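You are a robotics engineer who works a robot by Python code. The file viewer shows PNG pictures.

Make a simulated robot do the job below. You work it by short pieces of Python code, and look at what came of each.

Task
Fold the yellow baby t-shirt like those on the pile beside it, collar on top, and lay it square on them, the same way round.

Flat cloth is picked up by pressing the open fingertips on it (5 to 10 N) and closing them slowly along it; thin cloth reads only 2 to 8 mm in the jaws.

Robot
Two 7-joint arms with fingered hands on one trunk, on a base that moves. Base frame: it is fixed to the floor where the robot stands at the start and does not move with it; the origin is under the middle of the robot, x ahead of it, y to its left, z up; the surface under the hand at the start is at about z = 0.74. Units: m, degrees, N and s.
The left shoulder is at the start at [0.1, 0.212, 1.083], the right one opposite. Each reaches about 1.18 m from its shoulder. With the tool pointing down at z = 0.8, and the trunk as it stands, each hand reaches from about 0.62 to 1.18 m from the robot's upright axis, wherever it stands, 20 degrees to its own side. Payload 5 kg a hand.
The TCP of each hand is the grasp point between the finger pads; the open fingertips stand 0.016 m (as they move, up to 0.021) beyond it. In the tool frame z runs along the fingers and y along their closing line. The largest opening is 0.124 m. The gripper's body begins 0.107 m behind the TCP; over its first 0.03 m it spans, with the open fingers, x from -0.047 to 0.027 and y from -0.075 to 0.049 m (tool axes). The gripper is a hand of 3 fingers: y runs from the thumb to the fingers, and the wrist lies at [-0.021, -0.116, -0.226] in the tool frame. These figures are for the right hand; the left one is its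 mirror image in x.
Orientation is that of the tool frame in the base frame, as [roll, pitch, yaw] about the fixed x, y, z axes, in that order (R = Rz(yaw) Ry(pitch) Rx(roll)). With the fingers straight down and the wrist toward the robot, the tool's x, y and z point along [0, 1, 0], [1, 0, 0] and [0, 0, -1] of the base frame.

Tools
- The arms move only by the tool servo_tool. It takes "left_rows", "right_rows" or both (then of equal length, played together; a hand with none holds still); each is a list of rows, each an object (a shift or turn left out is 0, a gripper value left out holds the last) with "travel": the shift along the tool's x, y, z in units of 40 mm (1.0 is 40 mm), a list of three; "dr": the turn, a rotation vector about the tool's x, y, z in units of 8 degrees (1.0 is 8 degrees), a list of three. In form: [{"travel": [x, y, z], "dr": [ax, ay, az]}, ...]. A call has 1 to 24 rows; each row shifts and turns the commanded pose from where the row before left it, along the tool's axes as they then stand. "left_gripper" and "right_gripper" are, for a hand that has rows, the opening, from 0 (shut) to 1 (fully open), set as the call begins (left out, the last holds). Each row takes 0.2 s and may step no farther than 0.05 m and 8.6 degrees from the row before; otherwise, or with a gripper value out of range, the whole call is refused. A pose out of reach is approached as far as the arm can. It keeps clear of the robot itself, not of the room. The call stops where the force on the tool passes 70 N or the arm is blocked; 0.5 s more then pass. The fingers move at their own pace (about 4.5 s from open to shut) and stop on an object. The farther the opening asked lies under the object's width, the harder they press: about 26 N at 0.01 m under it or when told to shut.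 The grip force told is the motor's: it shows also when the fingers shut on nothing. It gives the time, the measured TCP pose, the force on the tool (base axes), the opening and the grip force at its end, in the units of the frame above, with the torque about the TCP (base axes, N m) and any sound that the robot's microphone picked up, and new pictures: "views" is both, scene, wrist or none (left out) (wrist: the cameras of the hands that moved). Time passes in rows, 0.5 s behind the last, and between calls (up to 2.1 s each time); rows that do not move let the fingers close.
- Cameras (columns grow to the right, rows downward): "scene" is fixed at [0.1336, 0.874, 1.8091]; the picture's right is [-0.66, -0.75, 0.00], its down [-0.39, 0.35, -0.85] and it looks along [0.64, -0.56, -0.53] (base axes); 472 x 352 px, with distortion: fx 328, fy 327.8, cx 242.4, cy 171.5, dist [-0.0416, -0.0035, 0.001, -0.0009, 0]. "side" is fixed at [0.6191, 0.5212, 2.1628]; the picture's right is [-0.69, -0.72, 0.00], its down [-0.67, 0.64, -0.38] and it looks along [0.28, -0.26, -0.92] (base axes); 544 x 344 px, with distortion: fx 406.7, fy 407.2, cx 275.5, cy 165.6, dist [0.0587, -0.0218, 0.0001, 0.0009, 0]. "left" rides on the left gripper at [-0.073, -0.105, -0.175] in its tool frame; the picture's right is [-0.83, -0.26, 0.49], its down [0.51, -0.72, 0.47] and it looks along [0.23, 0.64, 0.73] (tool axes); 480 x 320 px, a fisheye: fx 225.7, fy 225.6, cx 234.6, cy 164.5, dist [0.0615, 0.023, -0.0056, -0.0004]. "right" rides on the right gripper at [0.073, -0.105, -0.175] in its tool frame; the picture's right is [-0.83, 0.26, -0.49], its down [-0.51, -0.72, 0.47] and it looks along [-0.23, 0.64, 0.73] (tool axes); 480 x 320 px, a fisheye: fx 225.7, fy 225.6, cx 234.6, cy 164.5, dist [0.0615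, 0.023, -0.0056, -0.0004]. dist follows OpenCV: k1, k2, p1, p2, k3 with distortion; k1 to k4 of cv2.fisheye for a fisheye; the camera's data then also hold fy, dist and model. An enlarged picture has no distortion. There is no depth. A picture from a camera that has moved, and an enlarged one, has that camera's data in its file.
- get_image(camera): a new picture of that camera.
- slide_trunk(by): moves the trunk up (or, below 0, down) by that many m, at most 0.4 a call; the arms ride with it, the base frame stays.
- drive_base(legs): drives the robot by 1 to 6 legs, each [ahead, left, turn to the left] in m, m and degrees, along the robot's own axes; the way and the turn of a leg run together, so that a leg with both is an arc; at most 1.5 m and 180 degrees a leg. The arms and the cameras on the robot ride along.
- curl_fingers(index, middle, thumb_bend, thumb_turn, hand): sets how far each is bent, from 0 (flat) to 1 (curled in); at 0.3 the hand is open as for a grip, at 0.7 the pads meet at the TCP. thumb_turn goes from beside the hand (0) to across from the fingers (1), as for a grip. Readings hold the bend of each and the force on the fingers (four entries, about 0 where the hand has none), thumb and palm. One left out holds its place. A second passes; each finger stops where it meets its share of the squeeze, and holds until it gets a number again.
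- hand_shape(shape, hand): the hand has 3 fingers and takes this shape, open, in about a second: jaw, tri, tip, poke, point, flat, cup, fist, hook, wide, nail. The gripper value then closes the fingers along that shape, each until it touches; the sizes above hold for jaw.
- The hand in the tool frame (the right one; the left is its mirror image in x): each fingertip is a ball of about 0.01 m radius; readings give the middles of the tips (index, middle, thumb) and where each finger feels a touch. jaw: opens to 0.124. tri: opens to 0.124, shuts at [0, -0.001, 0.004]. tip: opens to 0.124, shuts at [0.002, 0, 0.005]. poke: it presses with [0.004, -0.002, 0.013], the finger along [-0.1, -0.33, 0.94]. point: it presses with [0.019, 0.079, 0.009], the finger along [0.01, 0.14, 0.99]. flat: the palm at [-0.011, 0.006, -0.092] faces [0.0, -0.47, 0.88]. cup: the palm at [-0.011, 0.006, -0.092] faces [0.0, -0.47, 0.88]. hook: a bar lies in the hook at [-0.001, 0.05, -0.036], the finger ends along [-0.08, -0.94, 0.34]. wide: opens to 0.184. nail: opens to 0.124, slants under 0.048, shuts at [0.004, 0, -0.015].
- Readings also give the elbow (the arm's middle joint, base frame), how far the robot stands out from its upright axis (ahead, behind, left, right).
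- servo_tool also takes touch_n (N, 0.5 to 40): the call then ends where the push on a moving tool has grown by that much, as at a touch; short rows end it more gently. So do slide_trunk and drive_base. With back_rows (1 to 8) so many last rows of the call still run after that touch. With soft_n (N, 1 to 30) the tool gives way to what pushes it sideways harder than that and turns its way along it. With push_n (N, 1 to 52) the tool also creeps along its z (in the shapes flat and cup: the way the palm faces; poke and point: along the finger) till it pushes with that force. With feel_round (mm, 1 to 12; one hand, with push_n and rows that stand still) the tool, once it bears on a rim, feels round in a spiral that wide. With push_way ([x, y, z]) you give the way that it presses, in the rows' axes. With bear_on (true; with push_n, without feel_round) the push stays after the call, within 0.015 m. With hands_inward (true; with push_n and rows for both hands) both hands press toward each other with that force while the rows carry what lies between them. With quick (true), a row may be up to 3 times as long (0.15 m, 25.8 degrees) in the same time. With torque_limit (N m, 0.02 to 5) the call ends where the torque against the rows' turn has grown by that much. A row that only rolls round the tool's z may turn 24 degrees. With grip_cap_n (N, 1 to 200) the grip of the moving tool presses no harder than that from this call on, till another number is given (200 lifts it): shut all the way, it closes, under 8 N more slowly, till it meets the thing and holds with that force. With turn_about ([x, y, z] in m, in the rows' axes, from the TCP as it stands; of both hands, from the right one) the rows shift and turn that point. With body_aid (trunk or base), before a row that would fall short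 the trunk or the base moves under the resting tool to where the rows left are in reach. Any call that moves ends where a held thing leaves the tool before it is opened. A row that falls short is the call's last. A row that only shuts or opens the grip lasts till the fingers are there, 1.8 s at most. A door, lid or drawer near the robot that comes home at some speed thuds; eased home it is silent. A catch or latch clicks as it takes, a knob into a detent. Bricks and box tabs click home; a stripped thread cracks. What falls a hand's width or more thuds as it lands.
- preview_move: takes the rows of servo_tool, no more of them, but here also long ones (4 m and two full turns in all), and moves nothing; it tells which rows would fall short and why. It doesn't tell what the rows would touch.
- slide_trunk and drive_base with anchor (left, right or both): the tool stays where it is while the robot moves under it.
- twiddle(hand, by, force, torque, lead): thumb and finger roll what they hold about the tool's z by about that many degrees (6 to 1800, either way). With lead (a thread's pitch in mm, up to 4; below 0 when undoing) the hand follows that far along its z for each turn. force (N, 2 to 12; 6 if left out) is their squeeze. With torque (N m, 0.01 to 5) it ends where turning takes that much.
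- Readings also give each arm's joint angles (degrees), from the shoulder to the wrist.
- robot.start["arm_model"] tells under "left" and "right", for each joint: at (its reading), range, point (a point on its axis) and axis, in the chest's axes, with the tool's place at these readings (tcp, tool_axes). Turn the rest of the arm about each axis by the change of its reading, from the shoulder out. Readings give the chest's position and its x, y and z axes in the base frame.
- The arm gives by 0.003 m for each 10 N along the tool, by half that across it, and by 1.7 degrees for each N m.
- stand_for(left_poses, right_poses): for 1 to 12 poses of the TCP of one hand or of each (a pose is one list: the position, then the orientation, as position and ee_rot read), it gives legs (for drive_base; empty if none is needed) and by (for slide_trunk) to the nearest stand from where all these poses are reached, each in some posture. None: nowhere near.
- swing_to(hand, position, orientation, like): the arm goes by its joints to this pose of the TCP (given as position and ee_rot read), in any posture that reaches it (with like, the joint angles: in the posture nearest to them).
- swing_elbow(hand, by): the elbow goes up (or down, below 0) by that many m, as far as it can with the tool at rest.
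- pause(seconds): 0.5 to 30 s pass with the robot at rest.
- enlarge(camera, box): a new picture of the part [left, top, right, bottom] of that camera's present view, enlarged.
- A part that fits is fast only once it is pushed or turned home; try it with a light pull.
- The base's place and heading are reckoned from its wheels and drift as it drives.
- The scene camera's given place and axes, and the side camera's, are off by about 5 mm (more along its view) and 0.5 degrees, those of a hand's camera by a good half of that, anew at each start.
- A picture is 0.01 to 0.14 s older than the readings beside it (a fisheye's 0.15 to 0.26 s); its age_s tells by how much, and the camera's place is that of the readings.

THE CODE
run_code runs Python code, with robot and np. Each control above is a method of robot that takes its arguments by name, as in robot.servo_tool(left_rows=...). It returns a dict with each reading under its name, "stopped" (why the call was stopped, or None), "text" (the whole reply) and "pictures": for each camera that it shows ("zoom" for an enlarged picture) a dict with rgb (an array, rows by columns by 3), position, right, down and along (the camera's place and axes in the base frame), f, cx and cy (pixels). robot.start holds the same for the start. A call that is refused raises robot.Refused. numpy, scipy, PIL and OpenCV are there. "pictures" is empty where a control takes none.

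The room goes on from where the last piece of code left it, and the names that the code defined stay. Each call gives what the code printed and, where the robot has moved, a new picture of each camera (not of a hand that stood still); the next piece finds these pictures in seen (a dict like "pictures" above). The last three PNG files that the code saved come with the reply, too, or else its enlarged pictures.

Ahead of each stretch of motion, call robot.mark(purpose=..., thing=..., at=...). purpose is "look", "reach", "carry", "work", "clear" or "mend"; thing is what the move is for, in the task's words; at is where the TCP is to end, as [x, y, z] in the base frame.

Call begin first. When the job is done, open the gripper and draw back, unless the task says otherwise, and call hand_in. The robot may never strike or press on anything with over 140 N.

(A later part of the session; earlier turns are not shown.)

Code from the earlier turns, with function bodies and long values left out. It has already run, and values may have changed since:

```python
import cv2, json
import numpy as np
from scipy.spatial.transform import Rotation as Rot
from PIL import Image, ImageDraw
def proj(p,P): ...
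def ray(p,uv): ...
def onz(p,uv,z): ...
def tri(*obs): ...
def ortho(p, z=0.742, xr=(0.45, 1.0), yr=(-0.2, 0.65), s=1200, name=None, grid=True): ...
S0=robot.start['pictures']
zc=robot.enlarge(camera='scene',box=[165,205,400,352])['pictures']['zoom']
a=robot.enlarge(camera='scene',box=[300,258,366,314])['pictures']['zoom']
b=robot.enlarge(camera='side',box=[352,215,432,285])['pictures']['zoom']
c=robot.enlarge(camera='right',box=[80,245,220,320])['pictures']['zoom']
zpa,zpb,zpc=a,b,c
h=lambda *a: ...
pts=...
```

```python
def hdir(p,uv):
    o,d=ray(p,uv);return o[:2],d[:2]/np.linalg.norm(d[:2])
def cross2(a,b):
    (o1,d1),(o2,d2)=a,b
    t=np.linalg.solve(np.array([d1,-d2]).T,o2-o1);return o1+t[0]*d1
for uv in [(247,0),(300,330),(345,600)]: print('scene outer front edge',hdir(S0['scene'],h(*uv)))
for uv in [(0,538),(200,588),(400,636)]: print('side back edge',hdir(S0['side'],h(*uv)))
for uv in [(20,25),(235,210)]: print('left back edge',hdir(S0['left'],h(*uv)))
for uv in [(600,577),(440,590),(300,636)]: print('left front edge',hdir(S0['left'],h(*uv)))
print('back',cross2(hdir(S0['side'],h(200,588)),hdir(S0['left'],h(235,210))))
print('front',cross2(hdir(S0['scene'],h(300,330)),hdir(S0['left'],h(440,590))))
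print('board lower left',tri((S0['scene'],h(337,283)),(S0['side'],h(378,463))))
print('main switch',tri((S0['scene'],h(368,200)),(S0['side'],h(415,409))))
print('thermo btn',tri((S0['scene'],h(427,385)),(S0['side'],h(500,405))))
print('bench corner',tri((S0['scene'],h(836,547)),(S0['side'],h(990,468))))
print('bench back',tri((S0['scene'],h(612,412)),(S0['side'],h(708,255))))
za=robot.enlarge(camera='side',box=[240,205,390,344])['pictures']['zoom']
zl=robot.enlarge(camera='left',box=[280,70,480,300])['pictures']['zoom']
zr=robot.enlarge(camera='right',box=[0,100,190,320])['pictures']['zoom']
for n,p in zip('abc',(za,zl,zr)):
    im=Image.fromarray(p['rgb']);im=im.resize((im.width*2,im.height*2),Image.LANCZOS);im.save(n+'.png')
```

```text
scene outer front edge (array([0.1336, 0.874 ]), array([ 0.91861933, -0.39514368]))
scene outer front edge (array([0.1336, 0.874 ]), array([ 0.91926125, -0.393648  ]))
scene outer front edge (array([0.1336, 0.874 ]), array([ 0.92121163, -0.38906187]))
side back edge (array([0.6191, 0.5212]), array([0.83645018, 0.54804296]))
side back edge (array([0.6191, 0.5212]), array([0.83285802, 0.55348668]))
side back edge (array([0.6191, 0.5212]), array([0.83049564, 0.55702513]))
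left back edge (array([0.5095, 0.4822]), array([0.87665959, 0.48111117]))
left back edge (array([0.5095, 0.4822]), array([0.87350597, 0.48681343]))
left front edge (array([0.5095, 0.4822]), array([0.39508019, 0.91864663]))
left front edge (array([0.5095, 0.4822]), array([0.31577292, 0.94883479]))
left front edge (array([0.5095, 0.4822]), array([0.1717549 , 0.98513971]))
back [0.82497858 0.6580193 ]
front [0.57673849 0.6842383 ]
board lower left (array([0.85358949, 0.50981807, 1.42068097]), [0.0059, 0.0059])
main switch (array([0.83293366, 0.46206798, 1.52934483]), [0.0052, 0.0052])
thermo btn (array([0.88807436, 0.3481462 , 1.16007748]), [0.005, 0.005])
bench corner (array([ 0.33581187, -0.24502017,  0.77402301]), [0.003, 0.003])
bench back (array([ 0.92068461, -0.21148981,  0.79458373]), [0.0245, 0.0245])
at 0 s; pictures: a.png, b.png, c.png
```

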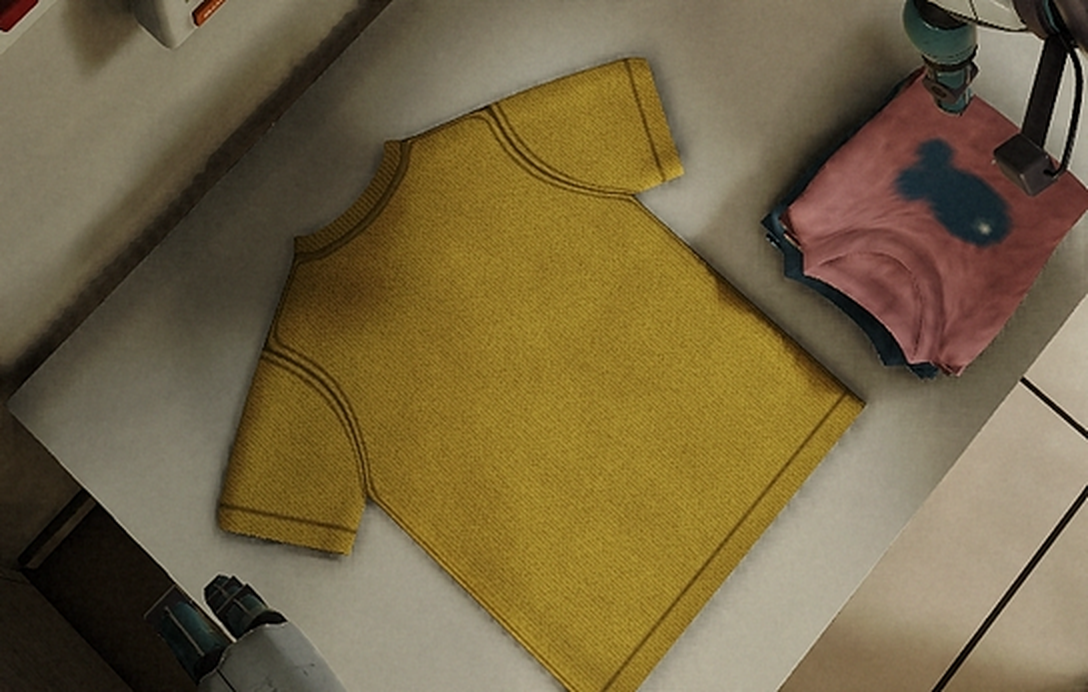

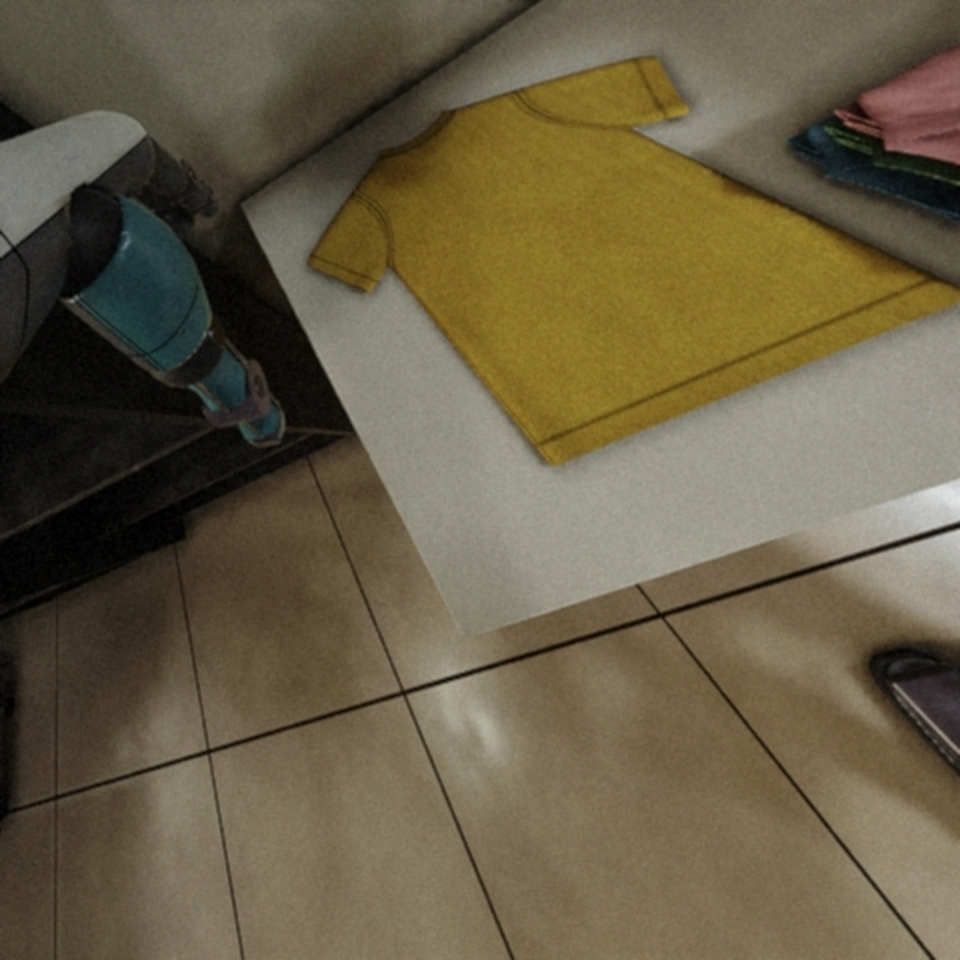

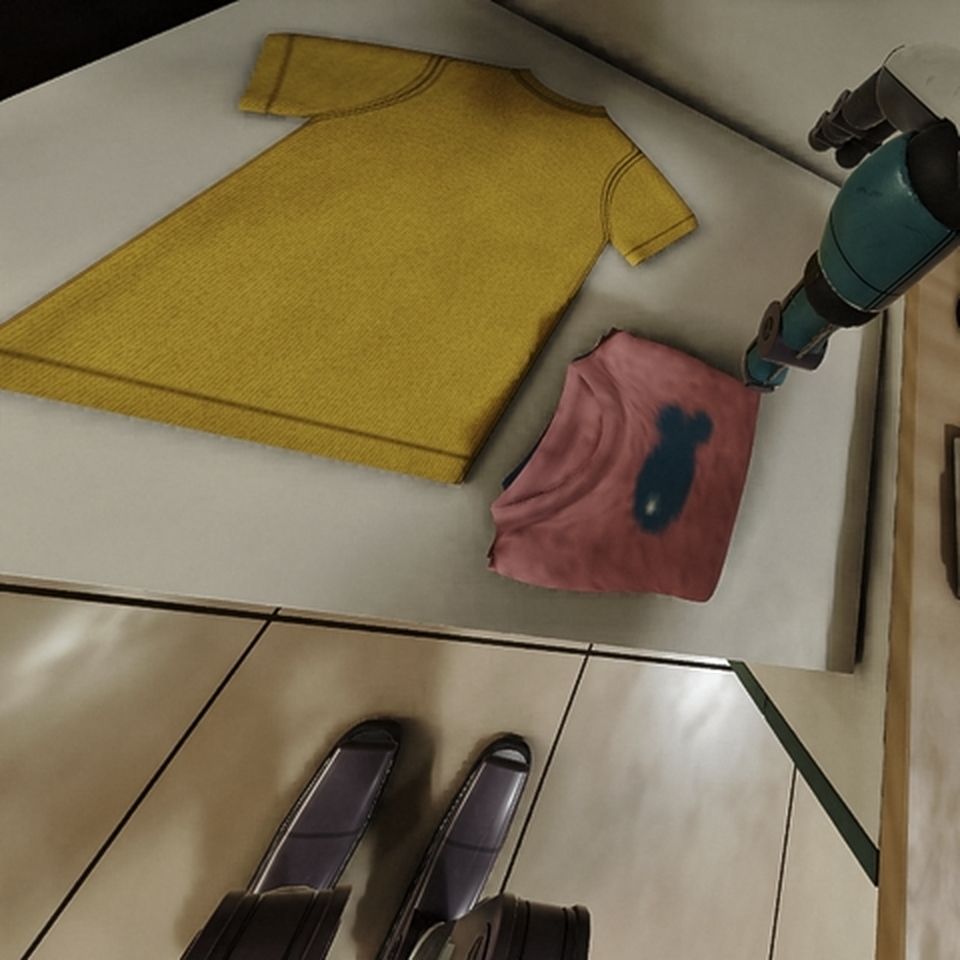

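```python
from scipy.optimize import least_squares
def zc_px(x,y): # from the earlier ortho of the scene zoom (1200 px/m, x top 1.0, y left 0.65, z .742)
    return tuple(proj(zc,[1.0-y/1200,0.65-x/1200,0.742]))
obs={
'colL':[('side',za,h(295,238)),('left',zl,h(380,151)),('right',zr,h(528,69))],
'colR':[('side',za,h(386,142)),('left',zl,h(443,111)),('right',zr,h(605,107))],
'slTL':[('side',za,h(218,527)),('left',zl,h(307,265)),('right',zr,h(267,34)),('scene',zc,zc_px(152,328))],
'slBL':[('side',za,h(349,556)),('left',zl,h(371,293)),('right',zr,h(239,110))],
'pitL':[('side',za,h(368,496)),('left',zl,h(389,266)),('right',zr,h(311,118))],
'slTR':[('side',za,h(646,58)),('left',zl,h(656,56)),('right',zr,h(697,225)),('scene',zc,zc_px(668,304))],
'slBR':[('side',za,h(683,175)),('left',zl,h(689,112)),('right',zr,h(634,266)),('scene',zc,zc_px(619,394))],
'pitR':[('side',za,h(636,195)),('left',zl,h(631,128)),('right',zr,h(609,241)),('scene',zc,zc_px(575,378))],
'hemR':[('side',za,h(865,404)),('right',zr,h(461,484)),('scene',zc,zc_px(584,621))],
'hemL':[('left',zl,h(552,464))],
'tabBL':[('side',za,h(8,404)),('left',zl,h(241,204))],
'p colfar':[('scene',zpa,h(217,380)),('side',zpb,h(301,441)),('right',zpc,h(328,381))],
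'p colnear':[('scene',zpa,h(460,544)),('side',zpb,h(508,617)),('right',zpc,h(90,812))],
'p shfar':[('scene',zpa,h(175,262)),('side',zpb,h(268,318)),('right',zpc,h(487,281))],
'p shnear':[('scene',zpa,h(590,556)),('side',zpb,h(615,628)),('right',zr,h(494,568))],
'p botnear':[('scene',zpa,h(820,268)),('side',zpb,h(866,295)),('right',zr,h(711,600))],
'p botfar':[('scene',zpa,h(448,38)),('side',zpb,h(535,36))],
'p eye':[('scene',zpa,h(594,305)),('side',zpb,h(654,353)),('right',zpc,h(569,815))],
'p bluefar':[('scene',zpa,h(128,358)),('side',zpb,h(214,343)),('left',zl,h(790,143))],
'w switch':[('scene',S0['scene'],h(368,200)),('side',S0['side'],h(415,409))],
'w btn':[('scene',S0['scene'],h(427,385)),('side',S0['side'],h(500,405))],
'w bench':[('scene',S0['scene'],h(836,547)),('side',S0['side'],h(990,468))],
}
cams=['scene','side','left','right'];names=list(obs)
def adj(p,c):
    q=dict(p);R=Rot.from_rotvec(c[3:]).as_matrix();q['position']=np.array(p['position'])+c[:3]
    for k in('right','down','along'):q[k]=R@np.array(p[k])
    return q
flat=[n for n in names if n[:2] not in('p ','w ') and n!='tabBL']
X0=[tri(*[(p,uv) for _,p,uv in obs[n]])[0] if len(obs[n])>1 else onz(obs[n][0][1],obs[n][0][2],0.74) for n in names]
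def res(v,zfix=None):
    C=v[:24].reshape(4,6);zt=v[24];X=v[25:].reshape(-1,3);r=[]
    for i,c in enumerate(cams):
        s=1 if i<2 else 0.7
        r+=list(C[i,:3]/(0.005*s))+list(C[i,3:]/(np.radians(0.4)*s))
    for n,x in zip(names,X):
        for c,p,uv in obs[n]:
            o,d=ray(adj(p,C[cams.index(c)]),uv);e=(x-o)-d*((x-o)@d);r+=list(e/(0.003 if n[:2]=='w ' else 0.0012))
        if n in flat:r.append((x[2]-zt)/0.001)
    if zfix:r.append((zt-zfix)/0.0005)
    return np.array(r)
sol=least_squares(res,np.r_[np.zeros(24),0.74,np.ravel(X0)])
CC=dict(zip(cams,sol.x[:24].reshape(4,6)));PT=dict(zip(names,sol.x[25:].reshape(-1,3)))
print('cost',sol.cost,'z',sol.x[24])
for c in cams:print(c,(CC[c][:3]*1000).round(1),np.degrees(CC[c][3:]).round(2))
for n in names:print(n,PT[n].round(4))
```

```text
cost 20.60335601376789 z 0.7461306104240009
scene [4.8 0.8 0.4] [-0.27 -0.09  0.41]
side [ 0.  -0.7  0.6] [-0.16 -0.16 -0.11]
left [ 0.9 -0.1 -2.8] [0.03 0.02 0.16]
right [-3.3  0.1  2.4] [ 0.27 -0.04 -0.05]
colL [0.838  0.3599 0.7459]
colR [0.843  0.2668 0.7458]
slTL [0.7349 0.5245 0.7462]
slBL [0.6643 0.4748 0.7463]
pitL [0.6828 0.4404 0.7461]
slTR [0.7581 0.0927 0.7465]
slBR [0.6838 0.1336 0.7466]
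pitR [0.6969 0.1696 0.746 ]
hemR [0.4943 0.1602 0.7458]
hemL [0.4809 0.4266 0.7461]
tabBL [0.8899 0.5739 0.7483]
p colfar [0.5812 0.1364 0.7903]
p colnear [0.4954 0.1318 0.795 ]
p shfar [0.6166 0.1133 0.7937]
p shnear [0.4689 0.1098 0.7972]
p botnear [ 0.4805 -0.0377  0.7967]
p botfar [ 0.6161 -0.0269  0.7964]
p eye [0.5178 0.0314 0.7995]
p bluefar [0.6227 0.1205 0.7469]
w switch [0.8368 0.4635 1.5329]
w btn [0.8925 0.3489 1.166 ]
w bench [ 0.3451 -0.2361  0.7941]
at 0 s; pictures: none, as the robot has not moved
```

```python
AM=robot.start['arm_model']
def chestT(r):
    return np.array(r['chest position']),np.array(r['chest axes']).T
def fk(hand,q,ch):
    m=AM[hand];R=np.eye(3);t=np.zeros(3);pts=[];axs=[]
    for i in range(7):
        a=np.array(m['axis'][i]);p=np.array(m['point'][i])
        pts.append(R@p+t);axs.append(R@a)
        Ri=Rot.from_rotvec(a/np.linalg.norm(a)*np.radians(q[i]-m['at'][i])).as_matrix()
        t=R@(p-Ri@p)+t;R=R@Ri
    cp,cR=ch
    return cp+cR@(R@np.array(m['tcp'])+t),cR@R@np.array(m['tool_axes']).T,np.array([cp+cR@p for p in pts]),np.array([cR@a for a in axs])
ch0=chestT(robot.start)
for hd in('left','right'):
    p,R,pts,_=fk(hd,AM[hd]['at'],ch0);print(p.round(4),R.round(2).tolist());print(pts.round(3))
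def ik(hand,p,R,q0,ch,it=60,center=0.02):
    rg=np.array(AM[hand]['range']);q=np.array(q0,float);mid=rg.mean(1);hw=(rg[:,1]-rg[:,0])/2
    for _ in range(it):
        P,RR,pts,ax=fk(hand,q,ch)
        e=np.r_[p-P,0.3*Rot.from_matrix(R@RR.T).as_rotvec()]
        J=np.vstack([np.cross(ax,P-pts).T,0.3*ax.T])
        Ji=J.T@np.linalg.inv(J@J.T+1e-4*np.eye(6))
        g=-center*((q-mid)/hw)**5*3
        dq=Ji@e+(np.eye(7)-Ji@J)@g
        dq*=min(1,0.3/max(1e-9,abs(dq).max()))
        q=np.clip(q+np.degrees(dq),rg[:,0]+1,rg[:,1]-1)
    P,RR,pts,ax=fk(hand,q,ch)
    return q,np.linalg.norm(p-P),np.degrees(Rot.from_matrix(R@RR.T).magnitude()),pts
def Rdown(yaw):
    # fingers down; tool y (thumb->fingers) points along heading yaw (deg); the wrist is on the other side
    a=np.radians(yaw);y=np.array([np.cos(a),np.sin(a),0]);z=np.array([0,0,-1.]);return np.array([np.cross(y,z),y,z]).T
TH=3.0;O=np.array([0.4876,0.2934,0]);U=np.array([np.cos(np.radians(TH)),np.sin(np.radians(TH)),0]);V=np.array([-U[1],U[0],0]);Z=np.array([0,0,1.])
def W(u,v,z):return O+u*U+v*V+z*Z
def uv(P):P=np.array(P)-O;return np.array([P@U,P@V,P[2]])
for n in names[:10]:print(n,uv(PT[n]).round(4))
def rpy(R):return list(Rot.from_matrix(R).as_euler('xyz',degrees=True))
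def pose(p,R):return [float(x) for x in list(p)+rpy(R)]
for yl,yr in [(0,0),(-45,45),(-90,90)]:
    L=[pose(W(0.23,0.2,0.76),Rdown(TH+yl)),pose(W(0.23,-0.05,0.76),Rdown(TH+yl)),pose(W(0.02,-0.12,0.76),Rdown(TH+yl)),pose(W(0.02,0,0.76),Rdown(TH+yl))]
    Rr=[pose(W(0.02,0.12,0.76),Rdown(TH+yr)),pose(W(0.02,0.0,0.76),Rdown(TH+yr)),pose(W(0.23,-0.2,0.76),Rdown(TH+yr)),pose(W(0.23,0.05,0.76),Rdown(TH+yr))]
    print(yl,robot.stand_for(left_poses=L,right_poses=Rr)['text'])
```

```text
[0.6153 0.5558 0.9867] [[0.0, 1.0, 0.0], [1.0, -0.0, 0.0], [0.0, 0.0, -1.0]]
[[0.1   0.128 1.083]
 [0.1   0.212 1.083]
 [0.112 0.344 1.03 ]
 [0.17  0.659 0.926]
 [0.286 0.655 1.015]
 [0.499 0.577 1.212]
 [0.532 0.577 1.168]]
[0.6657 0.061  1.0136] [[0.0, 1.0, 0.0], [1.0, -0.0, -0.0], [-0.0, 0.0, -1.0]]
[[ 0.1   -0.128  1.083]
 [ 0.1   -0.212  1.083]
 [ 0.225 -0.277  1.108]
 [ 0.533 -0.397  1.174]
 [ 0.561 -0.257  1.201]
 [ 0.549  0.041  1.239]
 [ 0.582  0.04   1.195]]
colL [0.3534 0.048  0.7459]
colR [ 0.3535 -0.0452  0.7458]
slTL [0.2591 0.2178 0.7462]
slBL [0.1859 0.1719 0.7463]
pitL [0.2026 0.1365 0.7461]
slTR [ 0.2596 -0.2146  0.7465]
slBR [ 0.1875 -0.1699  0.7466]
pitR [ 0.2025 -0.1346  0.746 ]
hemR [-3.000e-04 -1.333e-01  7.458e-01]
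hemL [3.000e-04 1.334e-01 7.461e-01]
0 legs: [[0.0, 0.0, 15.0]]
by: 0.0
-45 legs: []
by: 0.0
-90 legs: [[0.075, 0.0, 0.0]]
by: 0.0
at 0 s; pictures: scene, side
```

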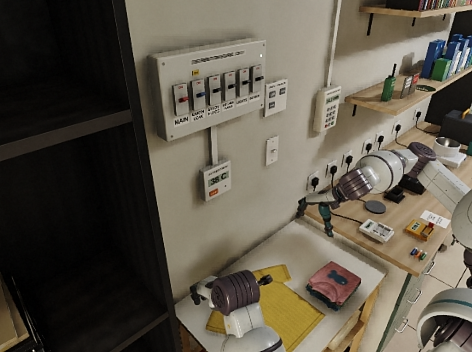

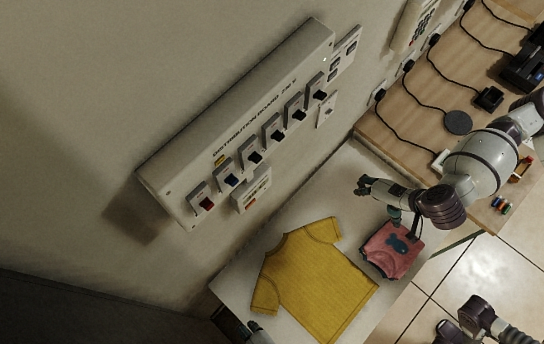

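```python
from scipy.spatial.transform import Slerp
ST=robot.start
def cur(hand,r=None):
    r=r or ST
    return np.array(r[hand+'_position'],float),Rot.from_euler('xyz',r[hand+'_ee_rot'],degrees=True).as_matrix()
def rows_from(start,poses):
    p,R=start;out=[]
    for q,Q in poses:
        out.append({'travel':[float(x) for x in R.T@(q-p)/0.04],'dr':[float(x) for x in np.degrees(Rot.from_matrix(R.T@Q).as_rotvec())/8]})
        p,R=q,Q
    return out
def RA(axis,deg):return Rot.from_rotvec(np.array(axis)*np.radians(deg)).as_matrix()
def HR(yaw,roll=0,pitch=0):
    # yaw relative to the shirt; then rolled about the shirt's long axis and pitched about its cross axis
    return RA(V,pitch)@RA(U,roll)@Rdown(TH+yaw)
def prev(L=None,Rr=None,show=True):
    kw={}
    if L:kw['left_rows']=rows_from(cur('left'),L)
    if Rr:kw['right_rows']=rows_from(cur('right'),Rr)
    try:r=robot.preview_move(**kw)
    except robot.Refused as e:
        print('refused',e);return
    if show:print(r['text'])
    return r
zt=0.757
print('A: left hand sleeve, right hand hem')
for yl,yr in[(0,0),(-20,20),(0,30)]:
    L=[(W(.228,.185,.85),HR(yl)),(W(.228,.185,zt),HR(yl)),(W(.228,.075,.85),HR(yl,20)),(W(.228,-.035,zt+.01),HR(yl,40))]
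    Rr=[(W(.04,.122,.85),HR(yr)),(W(.04,.122,zt),HR(yr)),(W(.04,.075,.80),HR(yr,20)),(W(.04,.028,zt+.01),HR(yr,40))]
    print(yl,yr);r=prev(L,Rr)
print(r.keys())
print('B: right hand sleeve, left hand hem')
for yl,yr in[(0,32),(-20,32),(0,0)]:
    Rr=[(W(.228,.185,.85),HR(yr)),(W(.228,.185,zt),HR(yr)),(W(.228,.075,.85),HR(yr,20)),(W(.228,-.035,zt+.01),HR(yr,40))]
    L=[(W(.04,.122,.85),HR(yl)),(W(.04,.122,zt),HR(yl)),(W(.04,.075,.80),HR(yl,20)),(W(.04,.028,zt+.01),HR(yl,40))]
    print(yl,yr);r=prev(L,Rr)
a=robot.enlarge(camera='left',box=[200,200,400,320])['pictures']['zoom']
Image.fromarray((255*(a['rgb']/255.)**0.6).astype(np.uint8)).save('a.png')
```

```text
A: left hand sleeve, right hand hem
0 0
every row is in reach
left fingertips at the last pose, as now bent (base frame): [[0.788, 0.27, 0.758], [0.787, 0.29, 0.773], [0.645, 0.268, 0.765]]
right fingertips at the last pose, as now bent (base frame): [[0.597, 0.337, 0.77], [0.598, 0.318, 0.753], [0.454, 0.321, 0.766]]
-20 20
right hand would fall short: row 4 (row 4: joint 5 at its end (1 is at the shoulder); short by 0.013 m and 5.0 degrees; another posture of the arm reaches the last pose; with body_aid the robot looks for a place from which the rows are in reach)
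left fingertips at the last pose, as now bent (base frame): [[0.782, 0.251, 0.743], [0.789, 0.27, 0.757], [0.649, 0.287, 0.781]]
right fingertips at the last pose, as now bent (base frame): [[0.588, 0.355, 0.785], [0.599, 0.338, 0.77], [0.459, 0.303, 0.75]]
0 30
right hand would fall short: row 4 (row 4: joint 5 at its end (1 is at the shoulder); short by 0.014 m and 5.0 degrees; another posture of the arm reaches the last pose; with body_aid the robot looks for a place from which the rows are in reach)
left fingertips at the last pose, as now bent (base frame): [[0.788, 0.27, 0.758], [0.787, 0.29, 0.773], [0.645, 0.268, 0.765]]
right fingertips at the last pose, as now bent (base frame): [[0.581, 0.362, 0.792], [0.595, 0.348, 0.778], [0.465, 0.294, 0.743]]
dict_keys(['stopped', 'text', 'right hand would fall short', 'left fingertips at the last pose, as now bent (base frame)', 'right fingertips at the last pose, as now bent (base frame)', 'pictures'])
B: right hand sleeve, left hand hem
0 32
left hand would fall short: row 3, 4 (row 3: joint 4 at its end (1 is at the shoulder); short by 0.031 m and 10.0 degrees; the last pose is in reach with the trunk moved by 0.05 m; with body_aid the robot looks for a place from which the rows are in reach)
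left fingertips at the last pose, as now bent (base frame): [[0.597, 0.323, 0.758], [0.596, 0.343, 0.773], [0.454, 0.321, 0.765]]
right fingertips at the last pose, as now bent (base frame): [[0.77, 0.311, 0.793], [0.785, 0.296, 0.779], [0.658, 0.24, 0.741]]
-20 32
left hand would fall short: row 4 (row 4: joint 4 at its end (1 is at the shoulder); short by 0.058 m and 20.0 degrees; the last pose is in reach with the trunk moved by 0.05 m; with body_aid the robot looks for a place from which the rows are in reach)
left fingertips at the last pose, as now bent (base frame): [[0.591, 0.304, 0.743], [0.598, 0.323, 0.757], [0.458, 0.34, 0.781]]
right fingertips at the last pose, as now bent (base frame): [[0.77, 0.311, 0.793], [0.785, 0.296, 0.779], [0.658, 0.24, 0.741]]
0 0
left hand would fall short: row 3, 4 (row 3: joint 4 at its end (1 is at the shoulder); short by 0.031 m and 10.0 degrees; the last pose is in reach with the trunk moved by 0.05 m; with body_aid the robot looks for a place from which the rows are in reach)
right hand would fall short: row 1, 2 (row 1: joint 2 at its end (1 is at the shoulder); short by 0.015 m and 0.0 degrees; another posture of the arm reaches the last pose; with body_aid the robot looks for a place from which the rows are in reach)
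left fingertips at the last pose, as now bent (base frame): [[0.597, 0.323, 0.758], [0.596, 0.343, 0.773], [0.454, 0.321, 0.765]]
right fingertips at the last pose, as now bent (base frame): [[0.787, 0.284, 0.77], [0.789, 0.265, 0.753], [0.645, 0.268, 0.766]]
at 0 s; pictures: scene, side, a.png
```

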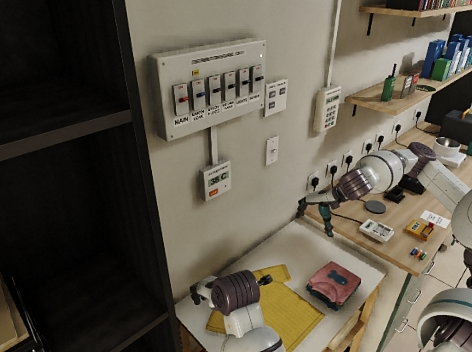

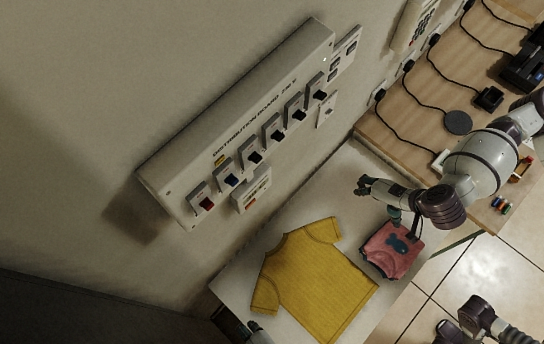

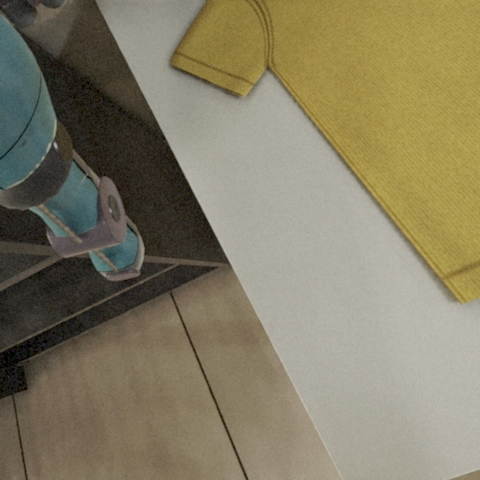

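```python
print('collision test');prev([(W(.1,.12,.85),HR(0))],[(W(.08,.11,.85),HR(0))])
def seg_d(a,b,c,d):
    A=np.linspace(a,b,25);B=np.linspace(c,d,25);return np.linalg.norm(A[:,None]-B[None],axis=-1).min()
def track(hand,poses,q=None,ch=None):
    q=np.array(ST[hand+'_joint angles']) if q is None else q;ch=ch or chestT(ST);out=[]
    for p,R in poses:
        q,e,a,pts=ik(hand,p,R,q,ch,it=15,center=0.01);out.append((q.copy(),e,a,pts,p))
    return out
for yl in (0,15,30):
  for yr in (0,):
    L=[(W(.228,.185,.85),HR(yl)),(W(.228,.185,zt),HR(yl)),(W(.228,.075,.85),HR(yl,20)),(W(.228,-.035,zt+.01),HR(yl,42)),(W(.228,-.1,.85),HR(-yl,10)),(W(.228,-.185,zt),HR(-yl)),(W(.228,-.075,.85),HR(-yl,-25)),(W(.228,.035,zt+.01),HR(-yl,-50))]
    Rr=[(W(.04,.122,.85),HR(yr)),(W(.04,.122,zt),HR(yr)),(W(.04,.075,.80),HR(yr,20)),(W(.04,.028,zt+.01),HR(yr,42)),(W(.04,-.05,.85),HR(yr,10)),(W(.04,-.122,zt),HR(yr)),(W(.04,-.075,.80),HR(yr,-20)),(W(.04,-.028,zt+.01),HR(yr,-42))]
    print(yl,yr);r=prev(L,Rr)
    for a,b in zip(track('left',L),track('right',Rr)):
        print(' L',a[0].round(0),'R',b[0].round(0),'err',round(a[1],3),round(b[1],3),'fore-Rhand %.3f fore-fore %.3f'%(seg_d(a[3][4],a[3][5],b[3][5],b[4]),seg_d(a[3][4],a[3][5],b[3][4],b[3][5])))
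```

```text
collision test
left hand would fall short: row 1 (row 1: the arm would meet the other arm; short by 0.046 m and 0.0 degrees; another posture of the arm reaches the last pose; with body_aid the robot looks for a place from which the rows are in reach)
right hand would fall short: row 1 (row 1: the arm would meet the other arm; short by 0.074 m and 0.0 degrees; another posture of the arm reaches the last pose; with body_aid the robot looks for a place from which the rows are in reach)
left fingertips at the last pose, as now bent (base frame): [[0.653, 0.413, 0.846], [0.651, 0.438, 0.845], [0.509, 0.415, 0.848]]
right fingertips at the last pose, as now bent (base frame): [[0.632, 0.42, 0.846], [0.635, 0.395, 0.845], [0.49, 0.404, 0.848]]
0 0
every row is in reach
left fingertips at the last pose, as now bent (base frame): [[0.785, 0.335, 0.771], [0.784, 0.35, 0.751], [0.642, 0.335, 0.766]]
right fingertips at the last pose, as now bent (base frame): [[0.6, 0.276, 0.758], [0.602, 0.256, 0.774], [0.457, 0.263, 0.766]]
 L [ 57.  64.  -4. 113.  57. -82.  25.] R [ 132.  -18.  -95.   95. -120.   96.  -70.] err 0.0 0.0 fore-Rhand 0.159 fore-fore 0.187
 L [ 48.  62.  -4. 111.  51. -73.  25.] R [ 127.  -19. -103.   94. -124.   91.  -66.] err 0.0 0.0 fore-Rhand 0.159 fore-fore 0.179
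 L [  77.   56.  -30.  122.   34. -101.   32.] R [ 127.   -5. -101.  112. -135.   82.  -53.] err 0.0 0.0 fore-Rhand 0.147 fore-fore 0.174
 L [  84.   41.  -57.  119.    7. -114.   31.] R [ 117.   10. -104.  122. -161.   69.  -39.] err 0.003 0.0 fore-Rhand 0.091 fore-fore 0.162
 L [  83.   39.  -37.  122.   31. -109.   43.] R [ 137.    6. -100.  123. -123.   85.  -58.] err 0.0 0.0 fore-Rhand 0.111 fore-fore 0.171
 L [ 76.  34. -42. 120.  26. -98.  52.] R [ 134.    7. -110.  125. -128.   87.  -59.] err 0.0 0.0 fore-Rhand 0.117 fore-fore 0.166
 L [ 66.  49. -17. 121.  56. -80.  51.] R [ 141.   -8. -108.  111. -110.   98.  -70.] err 0.0 0.0 fore-Rhand 0.166 fore-fore 0.175
 L [ 42.  52.   1. 107.  86. -55.  28.] R [ 137.  -22. -113.   92. -106.  110.  -84.] err 0.0 0.024 fore-Rhand 0.190 fore-fore 0.191
15 0
every row is in reach
left fingertips at the last pose, as now bent (base frame): [[0.781, 0.323, 0.785], [0.786, 0.338, 0.766], [0.643, 0.347, 0.751]]
right fingertips at the last pose, as now bent (base frame): [[0.6, 0.276, 0.758], [0.602, 0.256, 0.774], [0.457, 0.263, 0.766]]
 L [ 60.  65.  -9. 115.  48. -87.  42.] R [ 132.  -18.  -95.   95. -120.   96.  -70.] err 0.0 0.0 fore-Rhand 0.139 fore-fore 0.169
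 L [ 51.  64. -10. 114.  43. -78.  44.] R [ 127.  -19. -103.   94. -124.   91.  -66.] err 0.0 0.0 fore-Rhand 0.141 fore-fore 0.161
 L [  79.   54.  -34.  123.   25. -108.   45.] R [ 127.   -5. -101.  112. -135.   82.  -53.] err 0.0 0.0 fore-Rhand 0.128 fore-fore 0.160
 L [  84.   39.  -59.  117.   -3. -114.   41.] R [ 117.   10. -104.  122. -161.   69.  -39.] err 0.029 0.0 fore-Rhand 0.070 fore-fore 0.153
 L [  85.   43.  -38.  121.   42. -100.   33.] R [ 137.    6. -100.  123. -123.   85.  -58.] err 0.0 0.0 fore-Rhand 0.137 fore-fore 0.187
 L [ 77.  39. -42. 119.  36. -88.  40.] R [ 134.    7. -110.  125. -128.   87.  -59.] err 0.0 0.0 fore-Rhand 0.140 fore-fore 0.181
 L [ 66.  54. -20. 119.  66. -68.  35.] R [ 141.   -8. -108.  111. -110.   98.  -70.] err 0.0 0.0 fore-Rhand 0.189 fore-fore 0.197
 L [ 42.  55.  -3. 103. 102. -48.   4.] R [ 137.  -22. -113.   92. -106.  110.  -84.] err 0.0 0.024 fore-Rhand 0.213 fore-fore 0.213
30 0
left hand would fall short: row 8 (row 8: joint 1, 5 at its end (1 is at the shoulder); short by 0.031 m and 6.0 degrees; another posture of the arm reaches the last pose; with body_aid the robot looks for a place from which the rows are in reach)
left fingertips at the last pose, as now bent (base frame): [[0.772, 0.313, 0.797], [0.784, 0.326, 0.78], [0.65, 0.359, 0.738]]
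right fingertips at the last pose, as now bent (base frame): [[0.6, 0.276, 0.758], [0.602, 0.256, 0.774], [0.457, 0.263, 0.766]]
 L [ 64.  63. -14. 116.  41. -96.  57.] R [ 132.  -18.  -95.   95. -120.   96.  -70.] err 0.0 0.0 fore-Rhand 0.122 fore-fore 0.158
 L [ 56.  63. -17. 115.  36. -87.  60.] R [ 127.  -19. -103.   94. -124.   91.  -66.] err 0.0 0.0 fore-Rhand 0.125 fore-fore 0.148
 L [  83.   53.  -41.  122.   19. -114.   58.] R [ 127.   -5. -101.  112. -135.   82.  -53.] err 0.005 0.0 fore-Rhand 0.117 fore-fore 0.155
 L [  81.   34.  -58.  115.  -15. -114.   47.] R [ 117.   10. -104.  122. -161.   69.  -39.] err 0.056 0.0 fore-Rhand 0.041 fore-fore 0.149
 L [ 85.  45. -37. 119.  52. -94.  19.] R [ 137.    6. -100.  123. -123.   85.  -58.] err 0.0 0.0 fore-Rhand 0.159 fore-fore 0.208
 L [ 77.  40. -40. 117.  45. -82.  25.] R [ 134.    7. -110.  125. -128.   87.  -59.] err 0.0 0.0 fore-Rhand 0.162 fore-fore 0.202
 L [ 65.  55. -19. 115.  77. -62.  15.] R [ 141.   -8. -108.  111. -110.   98.  -70.] err 0.0 0.0 fore-Rhand 0.211 fore-fore 0.220
 L [ 44.  51.  -2.  98. 112. -54. -19.] R [ 137.  -22. -113.   92. -106.  110.  -84.] err 0.0 0.024 fore-Rhand 0.232 fore-fore 0.233
at 0 s; pictures: scene, side
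```

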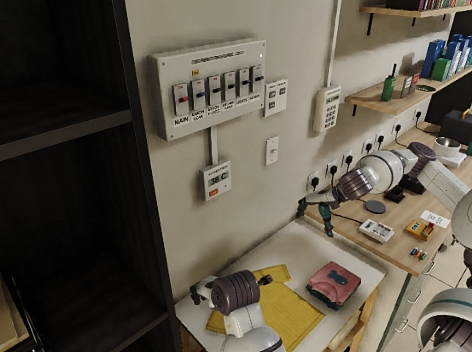

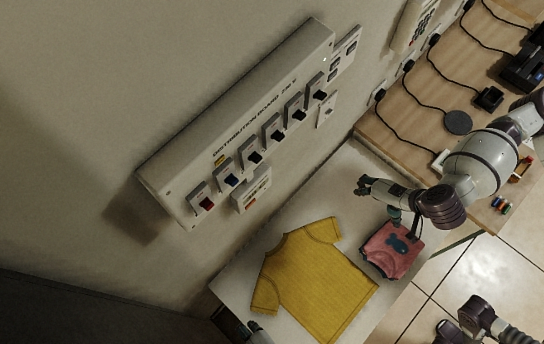

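```python
def HY(yaw,roll=0,pitch=0):
    # fingers down with closing line at yaw (shirt frame), rolled about the closing line, pitched about tool x
    return Rdown(TH+yaw)@RA([0,1,0],roll)@RA([1,0,0],pitch)
def ease(n):
    t=np.arange(1,n+1)/n;return 0.5*(1-np.cos(np.pi*t))*0.75+0.25*t
def bez(P,s):
    P=[np.array(p,float) for p in P]
    while len(P)>1:P=[(1-s)*a+s*b for a,b in zip(P[:-1],P[1:])]
    return P[0]
def path(start,end,n,via=(),rs=None):
    sl=Slerp([0,1],Rot.from_matrix([start[1],end[1]]))
    return [(bez([start[0],*via,end[0]],s),sl(np.clip(rs(s) if rs else s,0,1)).as_matrix()) for s in ease(n)]
CMD={'left':cur('left'),'right':cur('right')}
def brief(r):
    print('t',r['clock'],'stopped',r['stopped'])
    for hd in('left','right'):
        print(hd,'uvz',uv(r[hd+'_position']).round(4),'rpy',r[hd+'_ee_rot'],'F',r[hd+'_contact_force'],'w',r[hd+'_width'],'g',r[hd+'_grasp_force'],'ff',r[hd+'_finger forces'])
        print('    tips',r[hd+'_fingertips'],'q',r[hd+'_joint angles'],'elb',r[hd+'_elbow'])
def go(L=None,Rr=None,check=True,full=False,**kw):
    global ST
    a={}
    if L:a['left_rows']=rows_from(cur('left'),L)
    if Rr:a['right_rows']=rows_from(cur('right'),Rr)
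    if check:
        t=robot.preview_move(**a)['text']
        if 'every row is in reach' not in t:
            print('NOT MOVED:',t);return None
    r=robot.servo_tool(**a,**kw);ST=r
    if full:print(r['text'])
    else:
        brief(r)
        for l in r['text'].split('\n'):
            if any(w in l for w in('short','sound','touch','stop')):print('  >',l)
    return r
pL=(W(.232,.180,.80),HY(25));pR=(W(.042,.118,.80),HY(0))
L=path(cur('left'),pL,15,via=[W(.232,.180,.92)])
Rr=path(cur('right'),pR,15,via=[W(.03,.06,.95)])
robot.mark(purpose='reach',thing="yellow t-shirt's left sleeve and left hem corner",at=[float(x) for x in pL[0]])
r=go(L,Rr,full=True,left_gripper=0.33,right_gripper=0.33)
```

```text
clock: 4.3
left_position: [0.7098, 0.4854, 0.8001]
left_ee_rot: [-179.9, 0.0, 117.7]
left_contact_force: [-0.1, 0.0, 0.2]
left_wrist_torque: [-0.01, 0.01, 0.0]
left_width: 0.0421
left_grasp_force: 0.1
left_shape: jaw
left_bend: [0.57, 0.57, 0.56, 1.0]
left_finger forces: [0.0, 0.0, 0.0, 0.1, 0.1, 0.1]
left_fingertips: [[-0.0074, 0.03, 0.0056], [0.0161, 0.03, 0.0053], [0.0002, -0.0322, 0.0029]]
left_joint angles: [-1.6, 113.9, 18.3, 115.0, 56.7, -52.0, 85.8]
left_elbow: [0.2521, 0.6451, 1.2231]
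right_position: [0.5235, 0.4137, 0.8008]
right_ee_rot: [-180.0, 0.0, 92.9]
right_contact_force: [-0.1, -0.1, 0.1]
right_wrist_torque: [0.02, -0.01, 0.01]
right_width: 0.0416
right_grasp_force: 0.0
right_shape: jaw
right_bend: [0.57, 0.57, 0.56, 1.0]
right_finger forces: [0.1, 0.0, 0.0, 0.0, 0.0, 0.0]
right_fingertips: [[0.0081, 0.0302, 0.0042], [-0.016, 0.0294, 0.0046], [-0.0001, -0.0317, 0.0028]]
right_joint angles: [123.7, -17.5, -95.2, 94.8, -127.8, 98.3, -71.7]
right_elbow: [0.5449, -0.034, 1.0601]
left joints allow a turn about the tool's z of: [40.0, -130.0]
right joints allow a turn about the tool's z of: [20.0, -80.0]
trunk travel left (down, up): [-0.272, 0.292]
robot x, y, heading: [0.0036, -0.0028, -0.1]
stands out: [0.78, 0.3, 0.74, 0.29]
chest position: [0.0836, -0.0001, 1.095]
chest axes: [[0.8059, 0.0, -0.5921], [0.0001, 1.0, 0.0001], [0.5921, -0.0001, 0.8059]]
at 4 s; pictures: scene, right, left, side
```

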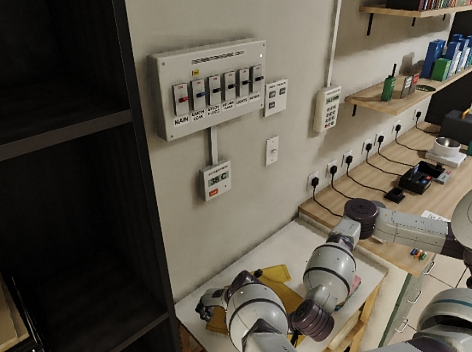

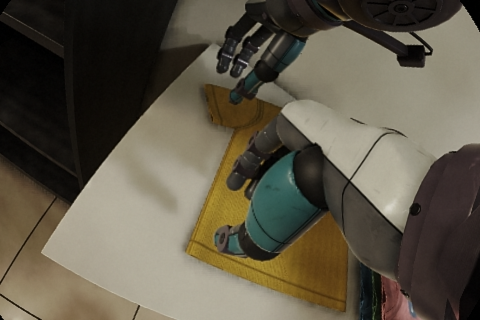

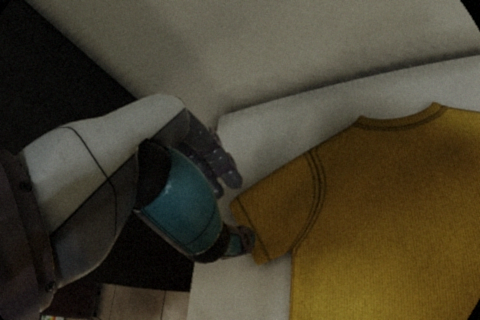

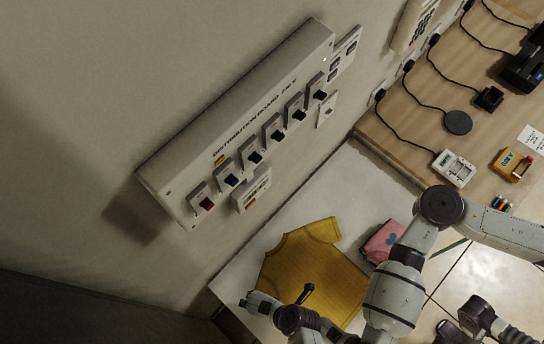

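```python
def tips(hand,r=None):
    r=r or ST;p,R=cur(hand,r);return np.array([p+R@np.array(t) for t in r[hand+'_fingertips']])
def zoom(cam,box,name=None,marks=(),g=0.75,sc=2):
    p=robot.enlarge(camera=cam,box=[int(b) for b in box])['pictures']['zoom']
    if name:
        im=Image.fromarray((255*(p['rgb']/255.)**g).astype(np.uint8));im=im.resize((im.width*sc,im.height*sc),Image.LANCZOS);d=ImageDraw.Draw(im)
        for P,c in marks:
            x,y=(proj(p,P)+0.5)*sc-0.5;d.ellipse([x-4,y-4,x+4,y+4],outline=c,width=2)
        im.save(name)
    return p
def marks(hand,zc=0.746):
    T=tips(hand);return [(t,'cyan') for t in T]+[(np.r_[t[:2],zc],'red') for t in T]+[(PT[n],'lime') for n in flat]
a=zoom('left',[180,140,320,280],'a.png',marks('left'))
b=zoom('right',[160,140,300,280],'b.png',marks('right'))
c=zoom('right',[190,40,290,140],'c.png',marks('left'))
```

```text
at 4 s; pictures: a.png, b.png, c.png
```

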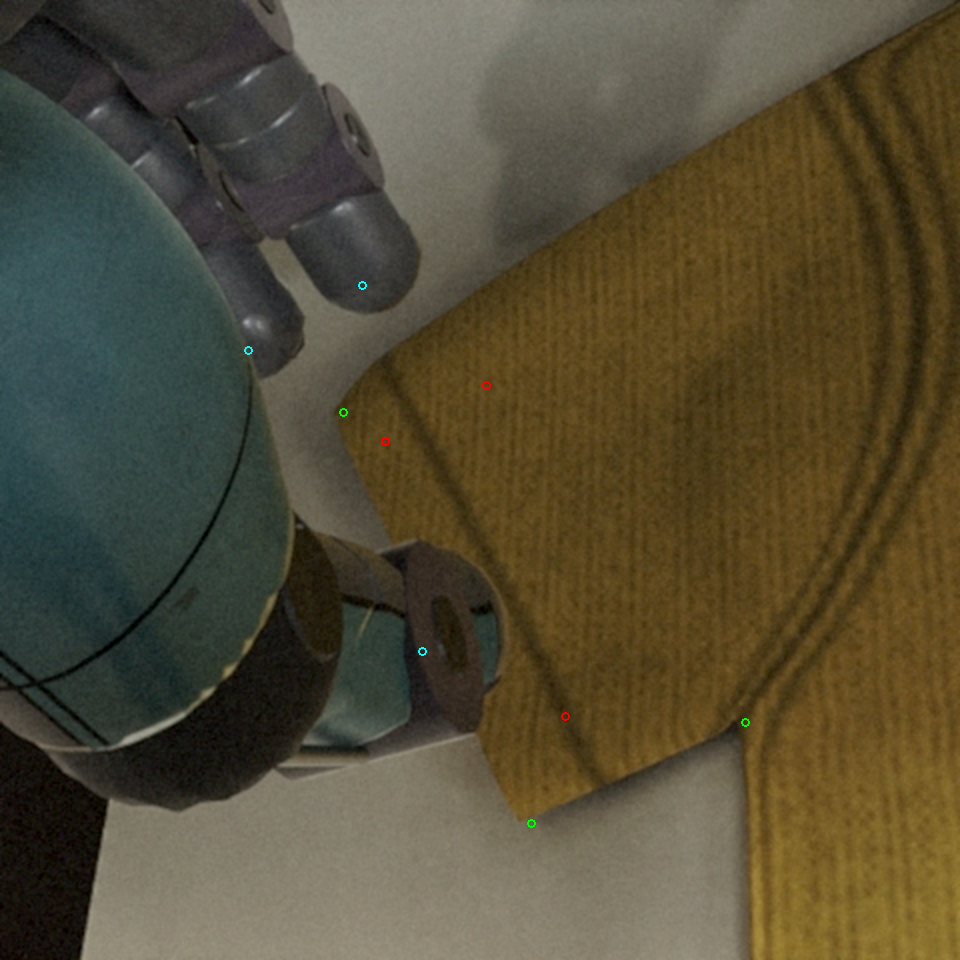

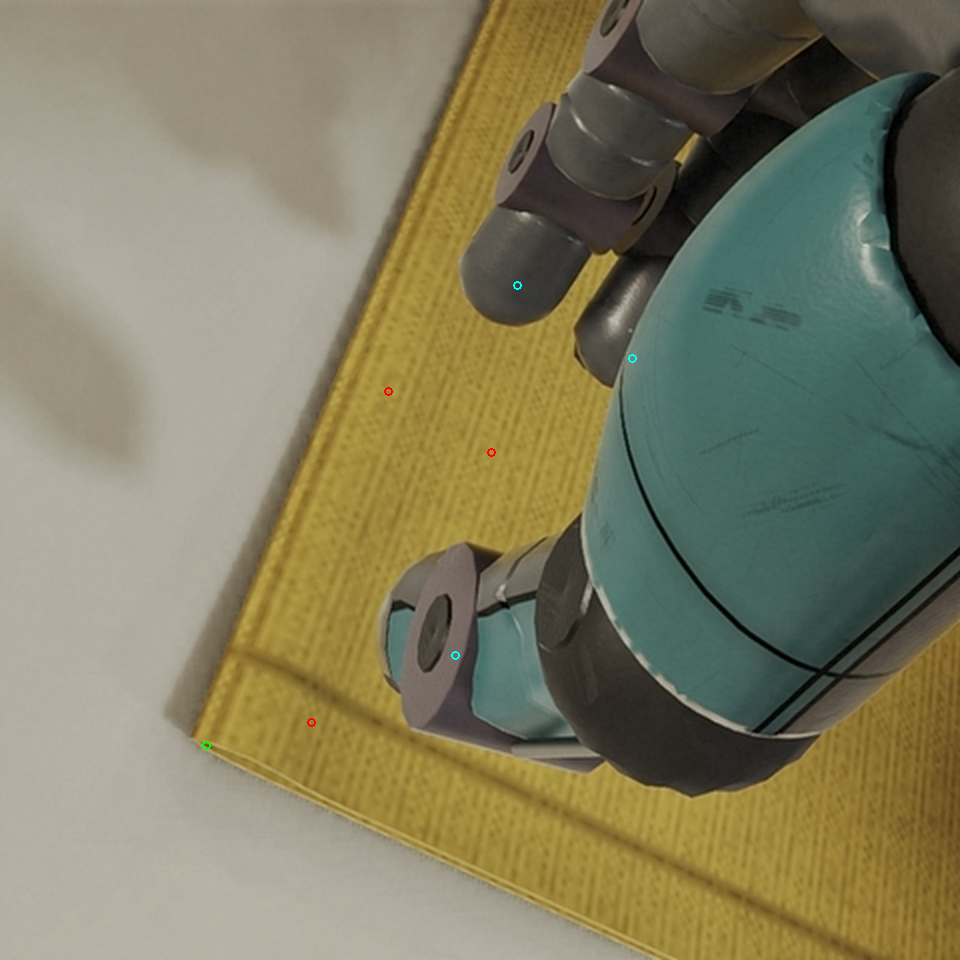

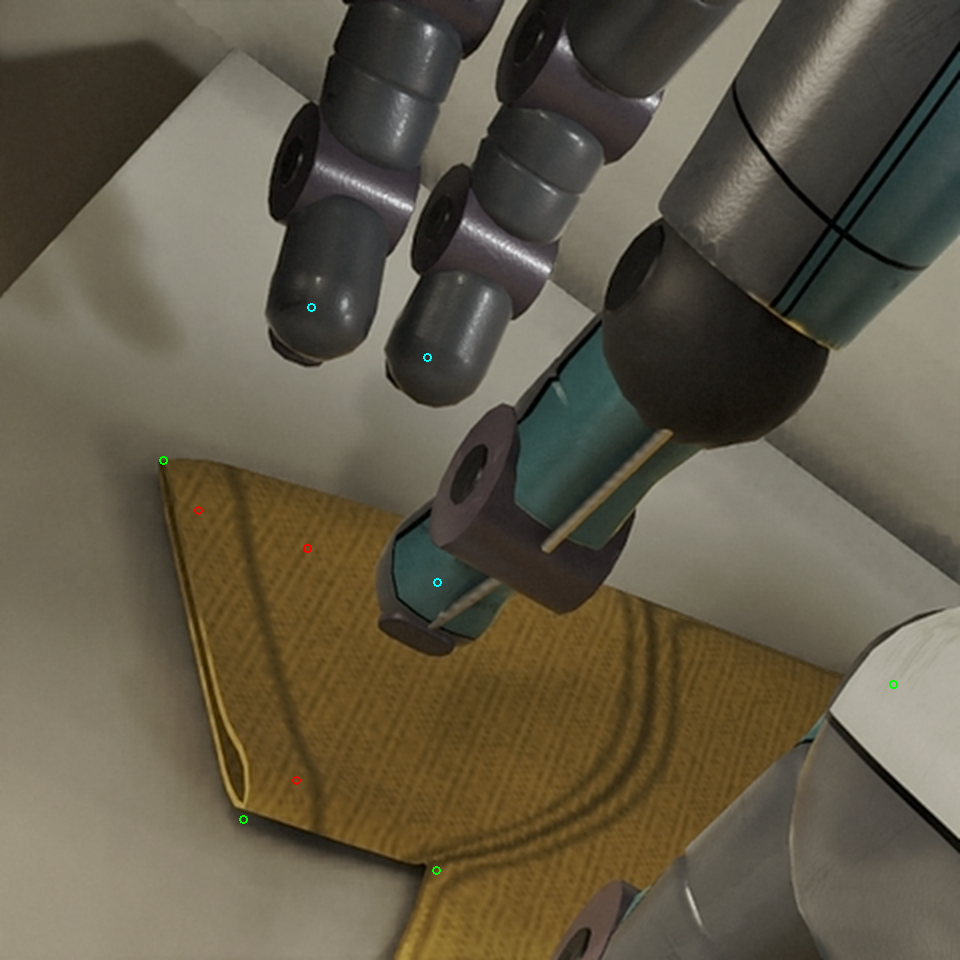

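```python
def down_rows(hand,steps,nstill,shift=np.zeros(3)):
    p,R=cur(hand);out=[];tot=sum(steps)
    c=0
    for s in steps:
        c+=s;out.append((p+R[:,2]*c+shift*c/tot,R))
    return out+[out[-1]]*nstill
robot.mark(purpose='reach',thing="yellow t-shirt's left sleeve and left hem corner",at=[float(x) for x in W(.232,.180,.757)])
r=go(down_rows('left',[.007,.009,.006],10),down_rows('right',[.007,.009,.006],10,shift=0.002*V),full=True,push_n=7)
```

```text
clock: 7.4
left_position: [0.71, 0.4846, 0.7594]
left_ee_rot: [179.9, 0.1, 117.8]
left_contact_force: [-0.6, 0.1, 8.4]
left_mean force: [-0.19, 0.16, 4.38]
left_wrist_torque: [0.03, -0.07, 0.06]
left_width: 0.0381
left_grasp_force: 0.1
left_shape: jaw
left_bend: [0.57, 0.57, 0.58, 1.0]
left_finger forces: [0.0, 0.0, 0.1, 0.0, 0.0, 0.1]
left_fingertips: [[-0.009, 0.0301, 0.0051], [0.0167, 0.0307, 0.0053], [-0.0004, -0.031, 0.0034]]
left_joint angles: [-7.6, 114.5, 19.4, 114.1, 51.5, -49.8, 90.7]
left_elbow: [0.2689, 0.6421, 1.21]
right_position: [0.5229, 0.416, 0.7598]
right_ee_rot: [-180.0, -0.1, 92.9]
right_contact_force: [0.2, -0.9, 6.9]
right_mean force: [0.21, -0.16, 3.6]
right_wrist_torque: [-0.02, 0.1, 0.0]
right_width: 0.0386
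right_grasp_force: 0.1
right_shape: jaw
right_bend: [0.57, 0.57, 0.58, 1.0]
right_finger forces: [0.1, 0.0, 0.0, 0.1, 0.0, 0.0]
right_fingertips: [[0.0087, 0.0296, 0.006], [-0.016, 0.0294, 0.0046], [0.0, -0.0314, 0.0043]]
right_joint angles: [121.5, -18.0, -98.7, 93.5, -129.9, 95.8, -70.3]
right_elbow: [0.5419, -0.03, 1.0409]
left joints allow a turn about the tool's z of: [40.0, -130.0]
right joints allow a turn about the tool's z of: [20.0, -90.0]
trunk travel left (down, up): [-0.272, 0.292]
robot x, y, heading: [0.0036, -0.0028, -0.1]
stands out: [0.78, 0.3, 0.74, 0.3]
chest position: [0.0824, -0.001, 1.0951]
chest axes: [[0.8065, 0.0004, -0.5912], [0.0001, 1.0, 0.0008], [0.5912, -0.0007, 0.8065]]
at 7 s; pictures: scene, right, left, side
```

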